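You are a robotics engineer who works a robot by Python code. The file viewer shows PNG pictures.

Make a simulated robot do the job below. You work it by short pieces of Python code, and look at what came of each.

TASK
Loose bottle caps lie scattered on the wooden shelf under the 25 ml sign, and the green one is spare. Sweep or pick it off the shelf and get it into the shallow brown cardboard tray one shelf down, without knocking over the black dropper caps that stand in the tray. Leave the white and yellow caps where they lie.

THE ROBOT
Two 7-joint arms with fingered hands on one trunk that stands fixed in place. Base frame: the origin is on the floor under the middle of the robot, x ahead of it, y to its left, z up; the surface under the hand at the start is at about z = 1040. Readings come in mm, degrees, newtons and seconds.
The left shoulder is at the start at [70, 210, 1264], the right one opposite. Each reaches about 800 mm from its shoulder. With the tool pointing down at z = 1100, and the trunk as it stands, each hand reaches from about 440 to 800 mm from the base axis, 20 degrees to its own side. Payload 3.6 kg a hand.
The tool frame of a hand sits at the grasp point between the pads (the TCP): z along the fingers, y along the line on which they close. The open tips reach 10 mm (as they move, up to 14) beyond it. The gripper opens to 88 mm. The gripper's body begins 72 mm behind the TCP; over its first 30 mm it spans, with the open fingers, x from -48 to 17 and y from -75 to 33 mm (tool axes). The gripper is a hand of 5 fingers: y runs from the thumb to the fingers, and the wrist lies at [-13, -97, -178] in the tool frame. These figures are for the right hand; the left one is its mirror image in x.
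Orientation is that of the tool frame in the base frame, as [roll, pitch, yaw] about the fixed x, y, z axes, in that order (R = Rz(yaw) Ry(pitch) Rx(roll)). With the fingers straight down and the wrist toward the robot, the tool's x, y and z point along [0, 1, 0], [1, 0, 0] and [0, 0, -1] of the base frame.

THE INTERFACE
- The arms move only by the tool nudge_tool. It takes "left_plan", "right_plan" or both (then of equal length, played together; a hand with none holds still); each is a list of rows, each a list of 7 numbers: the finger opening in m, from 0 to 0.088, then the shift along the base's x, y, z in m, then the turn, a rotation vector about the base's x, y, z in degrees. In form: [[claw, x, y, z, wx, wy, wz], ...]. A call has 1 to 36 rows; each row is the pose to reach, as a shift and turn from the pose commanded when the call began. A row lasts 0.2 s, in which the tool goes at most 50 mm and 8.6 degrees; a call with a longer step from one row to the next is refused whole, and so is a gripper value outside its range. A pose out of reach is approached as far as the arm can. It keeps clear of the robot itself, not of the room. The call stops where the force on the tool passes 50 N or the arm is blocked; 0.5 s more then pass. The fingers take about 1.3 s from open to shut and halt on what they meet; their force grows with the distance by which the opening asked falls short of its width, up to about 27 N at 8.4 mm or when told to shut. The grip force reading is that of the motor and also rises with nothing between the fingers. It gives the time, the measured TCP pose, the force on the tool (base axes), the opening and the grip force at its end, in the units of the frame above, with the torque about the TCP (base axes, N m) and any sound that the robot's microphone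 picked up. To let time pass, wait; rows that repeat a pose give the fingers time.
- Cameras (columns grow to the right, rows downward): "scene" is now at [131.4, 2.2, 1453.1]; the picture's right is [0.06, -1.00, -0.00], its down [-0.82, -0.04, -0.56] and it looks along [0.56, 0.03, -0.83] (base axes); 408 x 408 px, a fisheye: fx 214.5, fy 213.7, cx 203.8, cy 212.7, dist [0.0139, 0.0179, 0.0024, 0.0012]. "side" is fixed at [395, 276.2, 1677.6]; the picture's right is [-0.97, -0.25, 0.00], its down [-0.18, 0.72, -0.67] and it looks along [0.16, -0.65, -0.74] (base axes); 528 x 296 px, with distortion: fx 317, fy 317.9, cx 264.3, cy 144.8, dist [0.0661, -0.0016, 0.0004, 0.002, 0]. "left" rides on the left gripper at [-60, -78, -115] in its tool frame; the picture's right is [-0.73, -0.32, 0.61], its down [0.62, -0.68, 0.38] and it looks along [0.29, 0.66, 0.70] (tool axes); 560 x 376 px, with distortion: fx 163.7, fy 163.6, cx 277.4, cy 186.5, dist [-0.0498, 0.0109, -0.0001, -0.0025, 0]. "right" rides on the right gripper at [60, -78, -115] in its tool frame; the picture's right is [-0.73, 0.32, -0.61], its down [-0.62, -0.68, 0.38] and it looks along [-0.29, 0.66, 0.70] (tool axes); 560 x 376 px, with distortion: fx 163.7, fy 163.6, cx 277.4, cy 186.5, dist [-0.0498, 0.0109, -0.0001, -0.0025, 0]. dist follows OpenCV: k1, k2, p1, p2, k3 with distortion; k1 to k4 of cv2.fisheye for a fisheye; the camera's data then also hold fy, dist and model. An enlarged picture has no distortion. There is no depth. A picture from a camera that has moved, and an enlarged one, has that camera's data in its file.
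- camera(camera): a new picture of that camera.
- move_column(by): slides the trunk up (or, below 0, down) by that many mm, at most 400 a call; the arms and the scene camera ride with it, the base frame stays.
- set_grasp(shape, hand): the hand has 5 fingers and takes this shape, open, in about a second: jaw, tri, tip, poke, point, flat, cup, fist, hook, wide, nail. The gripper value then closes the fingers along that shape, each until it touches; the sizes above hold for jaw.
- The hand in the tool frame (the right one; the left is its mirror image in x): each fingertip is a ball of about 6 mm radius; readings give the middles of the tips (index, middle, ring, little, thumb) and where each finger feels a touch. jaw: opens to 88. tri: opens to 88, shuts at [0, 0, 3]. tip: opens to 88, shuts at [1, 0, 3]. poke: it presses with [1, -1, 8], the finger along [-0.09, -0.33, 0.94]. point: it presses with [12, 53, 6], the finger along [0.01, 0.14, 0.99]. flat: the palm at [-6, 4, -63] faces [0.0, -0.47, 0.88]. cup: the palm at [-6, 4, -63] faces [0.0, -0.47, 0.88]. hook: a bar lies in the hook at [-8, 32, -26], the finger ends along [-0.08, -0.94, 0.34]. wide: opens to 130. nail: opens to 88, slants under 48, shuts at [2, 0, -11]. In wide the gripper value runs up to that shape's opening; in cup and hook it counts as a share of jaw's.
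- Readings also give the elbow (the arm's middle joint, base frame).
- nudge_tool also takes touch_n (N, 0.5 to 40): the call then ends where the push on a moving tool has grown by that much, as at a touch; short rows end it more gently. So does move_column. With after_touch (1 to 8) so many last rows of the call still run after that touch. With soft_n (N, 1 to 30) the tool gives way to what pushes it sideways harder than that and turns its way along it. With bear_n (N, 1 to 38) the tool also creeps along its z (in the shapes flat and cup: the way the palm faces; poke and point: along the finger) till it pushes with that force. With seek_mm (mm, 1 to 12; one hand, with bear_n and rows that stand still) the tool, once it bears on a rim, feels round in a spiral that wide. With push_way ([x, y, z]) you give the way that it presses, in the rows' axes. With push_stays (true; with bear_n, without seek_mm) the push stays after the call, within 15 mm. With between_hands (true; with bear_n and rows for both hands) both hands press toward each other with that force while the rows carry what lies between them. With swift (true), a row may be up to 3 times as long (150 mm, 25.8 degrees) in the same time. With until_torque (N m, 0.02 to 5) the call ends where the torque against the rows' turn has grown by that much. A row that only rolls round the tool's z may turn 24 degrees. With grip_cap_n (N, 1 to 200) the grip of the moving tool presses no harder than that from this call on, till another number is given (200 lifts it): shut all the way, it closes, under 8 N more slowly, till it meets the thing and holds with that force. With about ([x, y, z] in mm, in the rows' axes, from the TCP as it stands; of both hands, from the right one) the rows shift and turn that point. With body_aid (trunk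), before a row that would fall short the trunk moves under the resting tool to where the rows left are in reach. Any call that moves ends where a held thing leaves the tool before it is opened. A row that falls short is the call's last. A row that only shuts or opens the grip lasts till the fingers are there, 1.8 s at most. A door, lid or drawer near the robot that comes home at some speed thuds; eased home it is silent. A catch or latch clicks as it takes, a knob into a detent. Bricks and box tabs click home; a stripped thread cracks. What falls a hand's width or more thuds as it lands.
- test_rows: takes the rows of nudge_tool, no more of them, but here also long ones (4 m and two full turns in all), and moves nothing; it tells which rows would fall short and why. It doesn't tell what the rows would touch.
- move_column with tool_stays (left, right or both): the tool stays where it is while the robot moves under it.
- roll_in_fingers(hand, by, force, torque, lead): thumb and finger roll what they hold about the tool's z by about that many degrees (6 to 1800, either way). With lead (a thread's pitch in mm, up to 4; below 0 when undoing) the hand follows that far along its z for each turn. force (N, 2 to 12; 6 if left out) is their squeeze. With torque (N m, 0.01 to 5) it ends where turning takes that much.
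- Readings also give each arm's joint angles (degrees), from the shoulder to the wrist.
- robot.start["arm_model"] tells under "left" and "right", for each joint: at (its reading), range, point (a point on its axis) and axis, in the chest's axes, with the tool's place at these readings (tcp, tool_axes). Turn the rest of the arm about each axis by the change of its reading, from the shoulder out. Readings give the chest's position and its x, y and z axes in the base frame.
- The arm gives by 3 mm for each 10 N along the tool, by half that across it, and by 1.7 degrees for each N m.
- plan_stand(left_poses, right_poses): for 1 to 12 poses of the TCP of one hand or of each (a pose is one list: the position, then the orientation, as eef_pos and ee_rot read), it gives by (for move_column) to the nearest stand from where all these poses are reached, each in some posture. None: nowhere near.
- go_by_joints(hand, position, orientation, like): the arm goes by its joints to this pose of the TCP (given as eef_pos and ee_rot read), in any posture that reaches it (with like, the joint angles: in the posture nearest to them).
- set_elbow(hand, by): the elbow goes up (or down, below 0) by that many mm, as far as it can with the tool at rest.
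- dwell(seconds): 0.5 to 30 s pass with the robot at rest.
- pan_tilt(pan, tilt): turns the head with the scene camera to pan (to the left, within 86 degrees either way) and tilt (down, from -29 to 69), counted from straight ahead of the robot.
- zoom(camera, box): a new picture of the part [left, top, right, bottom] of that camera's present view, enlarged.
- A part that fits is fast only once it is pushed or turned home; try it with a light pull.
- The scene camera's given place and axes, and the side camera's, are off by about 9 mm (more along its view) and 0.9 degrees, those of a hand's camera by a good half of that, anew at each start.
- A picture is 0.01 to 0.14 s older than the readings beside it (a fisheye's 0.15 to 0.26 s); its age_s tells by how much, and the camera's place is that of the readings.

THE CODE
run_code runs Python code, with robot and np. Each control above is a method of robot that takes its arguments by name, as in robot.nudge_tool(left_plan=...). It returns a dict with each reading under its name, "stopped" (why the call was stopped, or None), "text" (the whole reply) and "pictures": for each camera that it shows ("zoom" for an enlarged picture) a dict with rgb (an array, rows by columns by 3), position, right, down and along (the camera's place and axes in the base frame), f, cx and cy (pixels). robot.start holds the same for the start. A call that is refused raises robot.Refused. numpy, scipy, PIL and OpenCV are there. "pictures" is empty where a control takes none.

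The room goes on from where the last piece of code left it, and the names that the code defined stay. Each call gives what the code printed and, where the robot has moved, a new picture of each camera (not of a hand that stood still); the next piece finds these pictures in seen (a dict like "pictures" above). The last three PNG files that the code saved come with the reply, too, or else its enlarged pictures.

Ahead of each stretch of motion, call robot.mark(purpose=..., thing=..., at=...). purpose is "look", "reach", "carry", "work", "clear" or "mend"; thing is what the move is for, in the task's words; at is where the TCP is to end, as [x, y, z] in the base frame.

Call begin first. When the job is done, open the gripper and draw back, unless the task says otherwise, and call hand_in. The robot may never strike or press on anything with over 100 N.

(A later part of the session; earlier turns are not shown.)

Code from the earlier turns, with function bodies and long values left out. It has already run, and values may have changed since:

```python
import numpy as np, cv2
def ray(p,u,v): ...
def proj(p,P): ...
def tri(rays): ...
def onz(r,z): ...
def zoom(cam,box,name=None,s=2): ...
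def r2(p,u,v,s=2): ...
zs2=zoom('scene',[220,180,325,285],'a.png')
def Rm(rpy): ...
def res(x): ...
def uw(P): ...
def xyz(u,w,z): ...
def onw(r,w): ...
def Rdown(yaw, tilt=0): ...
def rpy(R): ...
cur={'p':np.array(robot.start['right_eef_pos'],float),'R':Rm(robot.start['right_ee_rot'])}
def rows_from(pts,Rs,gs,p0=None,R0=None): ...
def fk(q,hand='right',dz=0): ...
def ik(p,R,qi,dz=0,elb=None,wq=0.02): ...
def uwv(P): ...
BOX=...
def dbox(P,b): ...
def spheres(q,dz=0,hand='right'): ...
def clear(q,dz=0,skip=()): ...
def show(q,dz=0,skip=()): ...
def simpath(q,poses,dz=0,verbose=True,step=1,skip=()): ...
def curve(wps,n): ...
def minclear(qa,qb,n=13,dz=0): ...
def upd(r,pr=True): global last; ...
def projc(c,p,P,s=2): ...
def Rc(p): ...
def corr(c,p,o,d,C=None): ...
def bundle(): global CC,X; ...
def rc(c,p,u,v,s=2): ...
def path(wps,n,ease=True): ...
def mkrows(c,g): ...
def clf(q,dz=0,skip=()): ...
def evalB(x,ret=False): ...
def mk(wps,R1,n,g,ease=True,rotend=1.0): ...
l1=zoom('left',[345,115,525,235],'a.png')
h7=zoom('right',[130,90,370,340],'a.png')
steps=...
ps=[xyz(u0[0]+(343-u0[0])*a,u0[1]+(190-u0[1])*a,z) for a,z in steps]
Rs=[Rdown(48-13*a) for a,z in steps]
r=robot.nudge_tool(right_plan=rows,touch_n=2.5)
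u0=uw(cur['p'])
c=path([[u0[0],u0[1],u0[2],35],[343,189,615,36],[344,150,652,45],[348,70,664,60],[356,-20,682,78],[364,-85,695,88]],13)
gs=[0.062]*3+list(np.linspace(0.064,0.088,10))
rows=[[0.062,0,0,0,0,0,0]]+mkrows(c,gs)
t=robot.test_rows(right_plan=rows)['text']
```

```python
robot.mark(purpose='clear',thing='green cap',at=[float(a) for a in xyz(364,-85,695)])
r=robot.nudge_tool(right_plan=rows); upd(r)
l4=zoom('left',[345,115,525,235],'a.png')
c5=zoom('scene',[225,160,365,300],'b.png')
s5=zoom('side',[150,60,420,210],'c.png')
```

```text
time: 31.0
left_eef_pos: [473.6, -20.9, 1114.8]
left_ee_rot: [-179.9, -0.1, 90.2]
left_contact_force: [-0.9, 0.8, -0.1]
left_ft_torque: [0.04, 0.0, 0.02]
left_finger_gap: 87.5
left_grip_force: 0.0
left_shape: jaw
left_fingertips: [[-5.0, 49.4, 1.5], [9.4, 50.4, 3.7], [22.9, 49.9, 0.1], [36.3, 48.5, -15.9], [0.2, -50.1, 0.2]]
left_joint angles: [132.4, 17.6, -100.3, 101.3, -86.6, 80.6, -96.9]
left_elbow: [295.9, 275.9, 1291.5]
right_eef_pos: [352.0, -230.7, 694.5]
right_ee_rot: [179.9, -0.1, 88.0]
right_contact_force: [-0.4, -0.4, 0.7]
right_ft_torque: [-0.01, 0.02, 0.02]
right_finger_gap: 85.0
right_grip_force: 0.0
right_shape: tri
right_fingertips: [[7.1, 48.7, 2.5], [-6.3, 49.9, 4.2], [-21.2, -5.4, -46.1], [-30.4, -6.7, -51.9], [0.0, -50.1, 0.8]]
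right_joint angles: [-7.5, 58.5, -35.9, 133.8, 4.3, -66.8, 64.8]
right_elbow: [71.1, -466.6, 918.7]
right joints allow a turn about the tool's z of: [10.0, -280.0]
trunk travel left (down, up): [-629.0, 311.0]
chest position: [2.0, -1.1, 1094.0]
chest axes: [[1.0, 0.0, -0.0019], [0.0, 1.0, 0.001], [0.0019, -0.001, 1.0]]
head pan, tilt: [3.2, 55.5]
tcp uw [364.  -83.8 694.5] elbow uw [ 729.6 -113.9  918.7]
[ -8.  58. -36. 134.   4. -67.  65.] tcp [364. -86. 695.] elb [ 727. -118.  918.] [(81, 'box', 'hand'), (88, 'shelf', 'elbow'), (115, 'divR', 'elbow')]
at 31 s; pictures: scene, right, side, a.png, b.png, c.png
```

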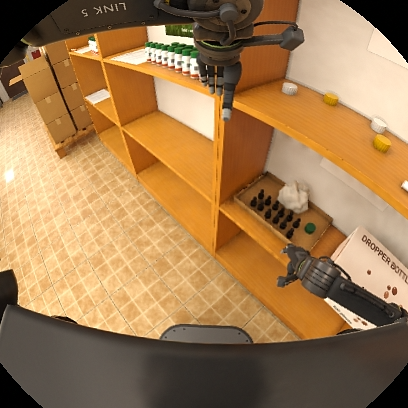

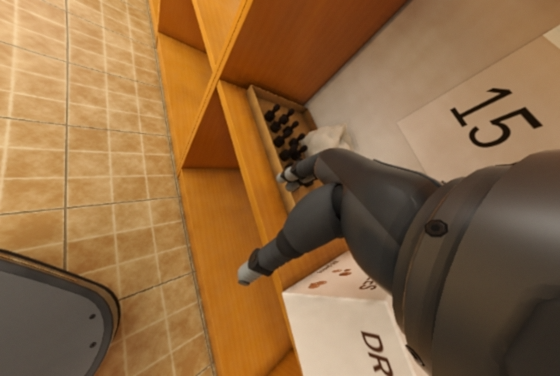

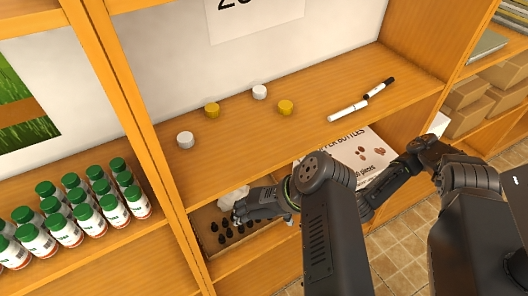

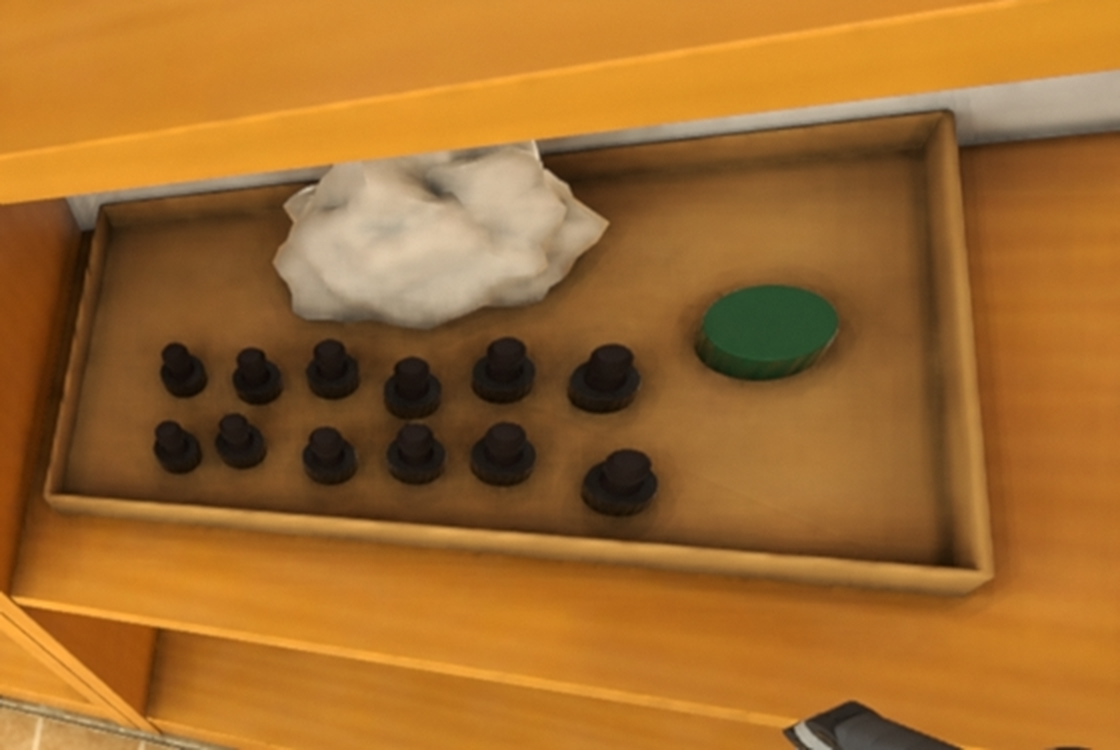

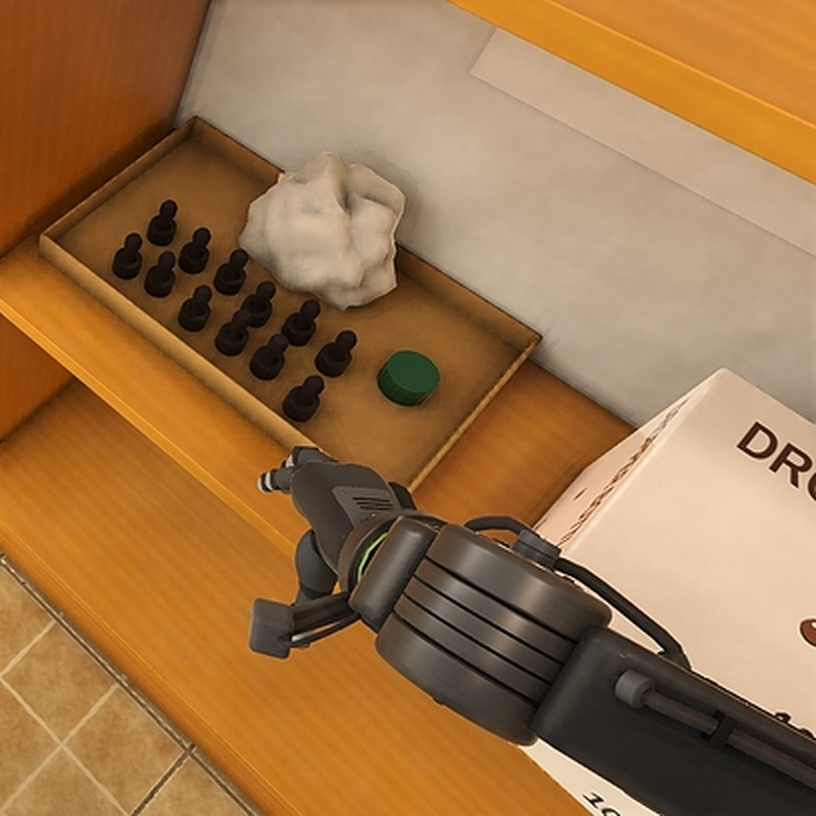

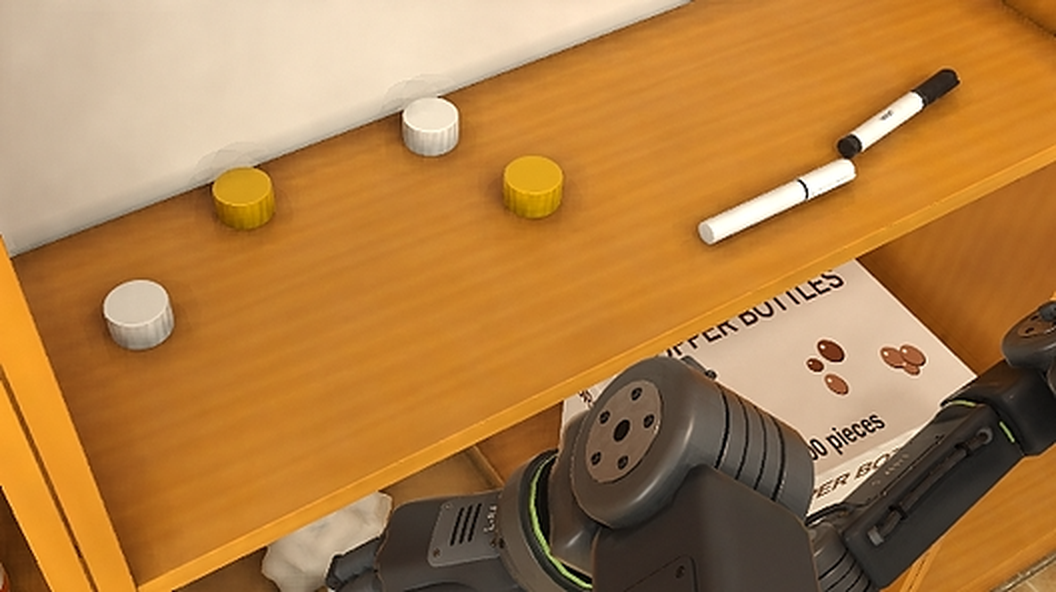

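Request:
hand_in()

```text
Handed in.
```

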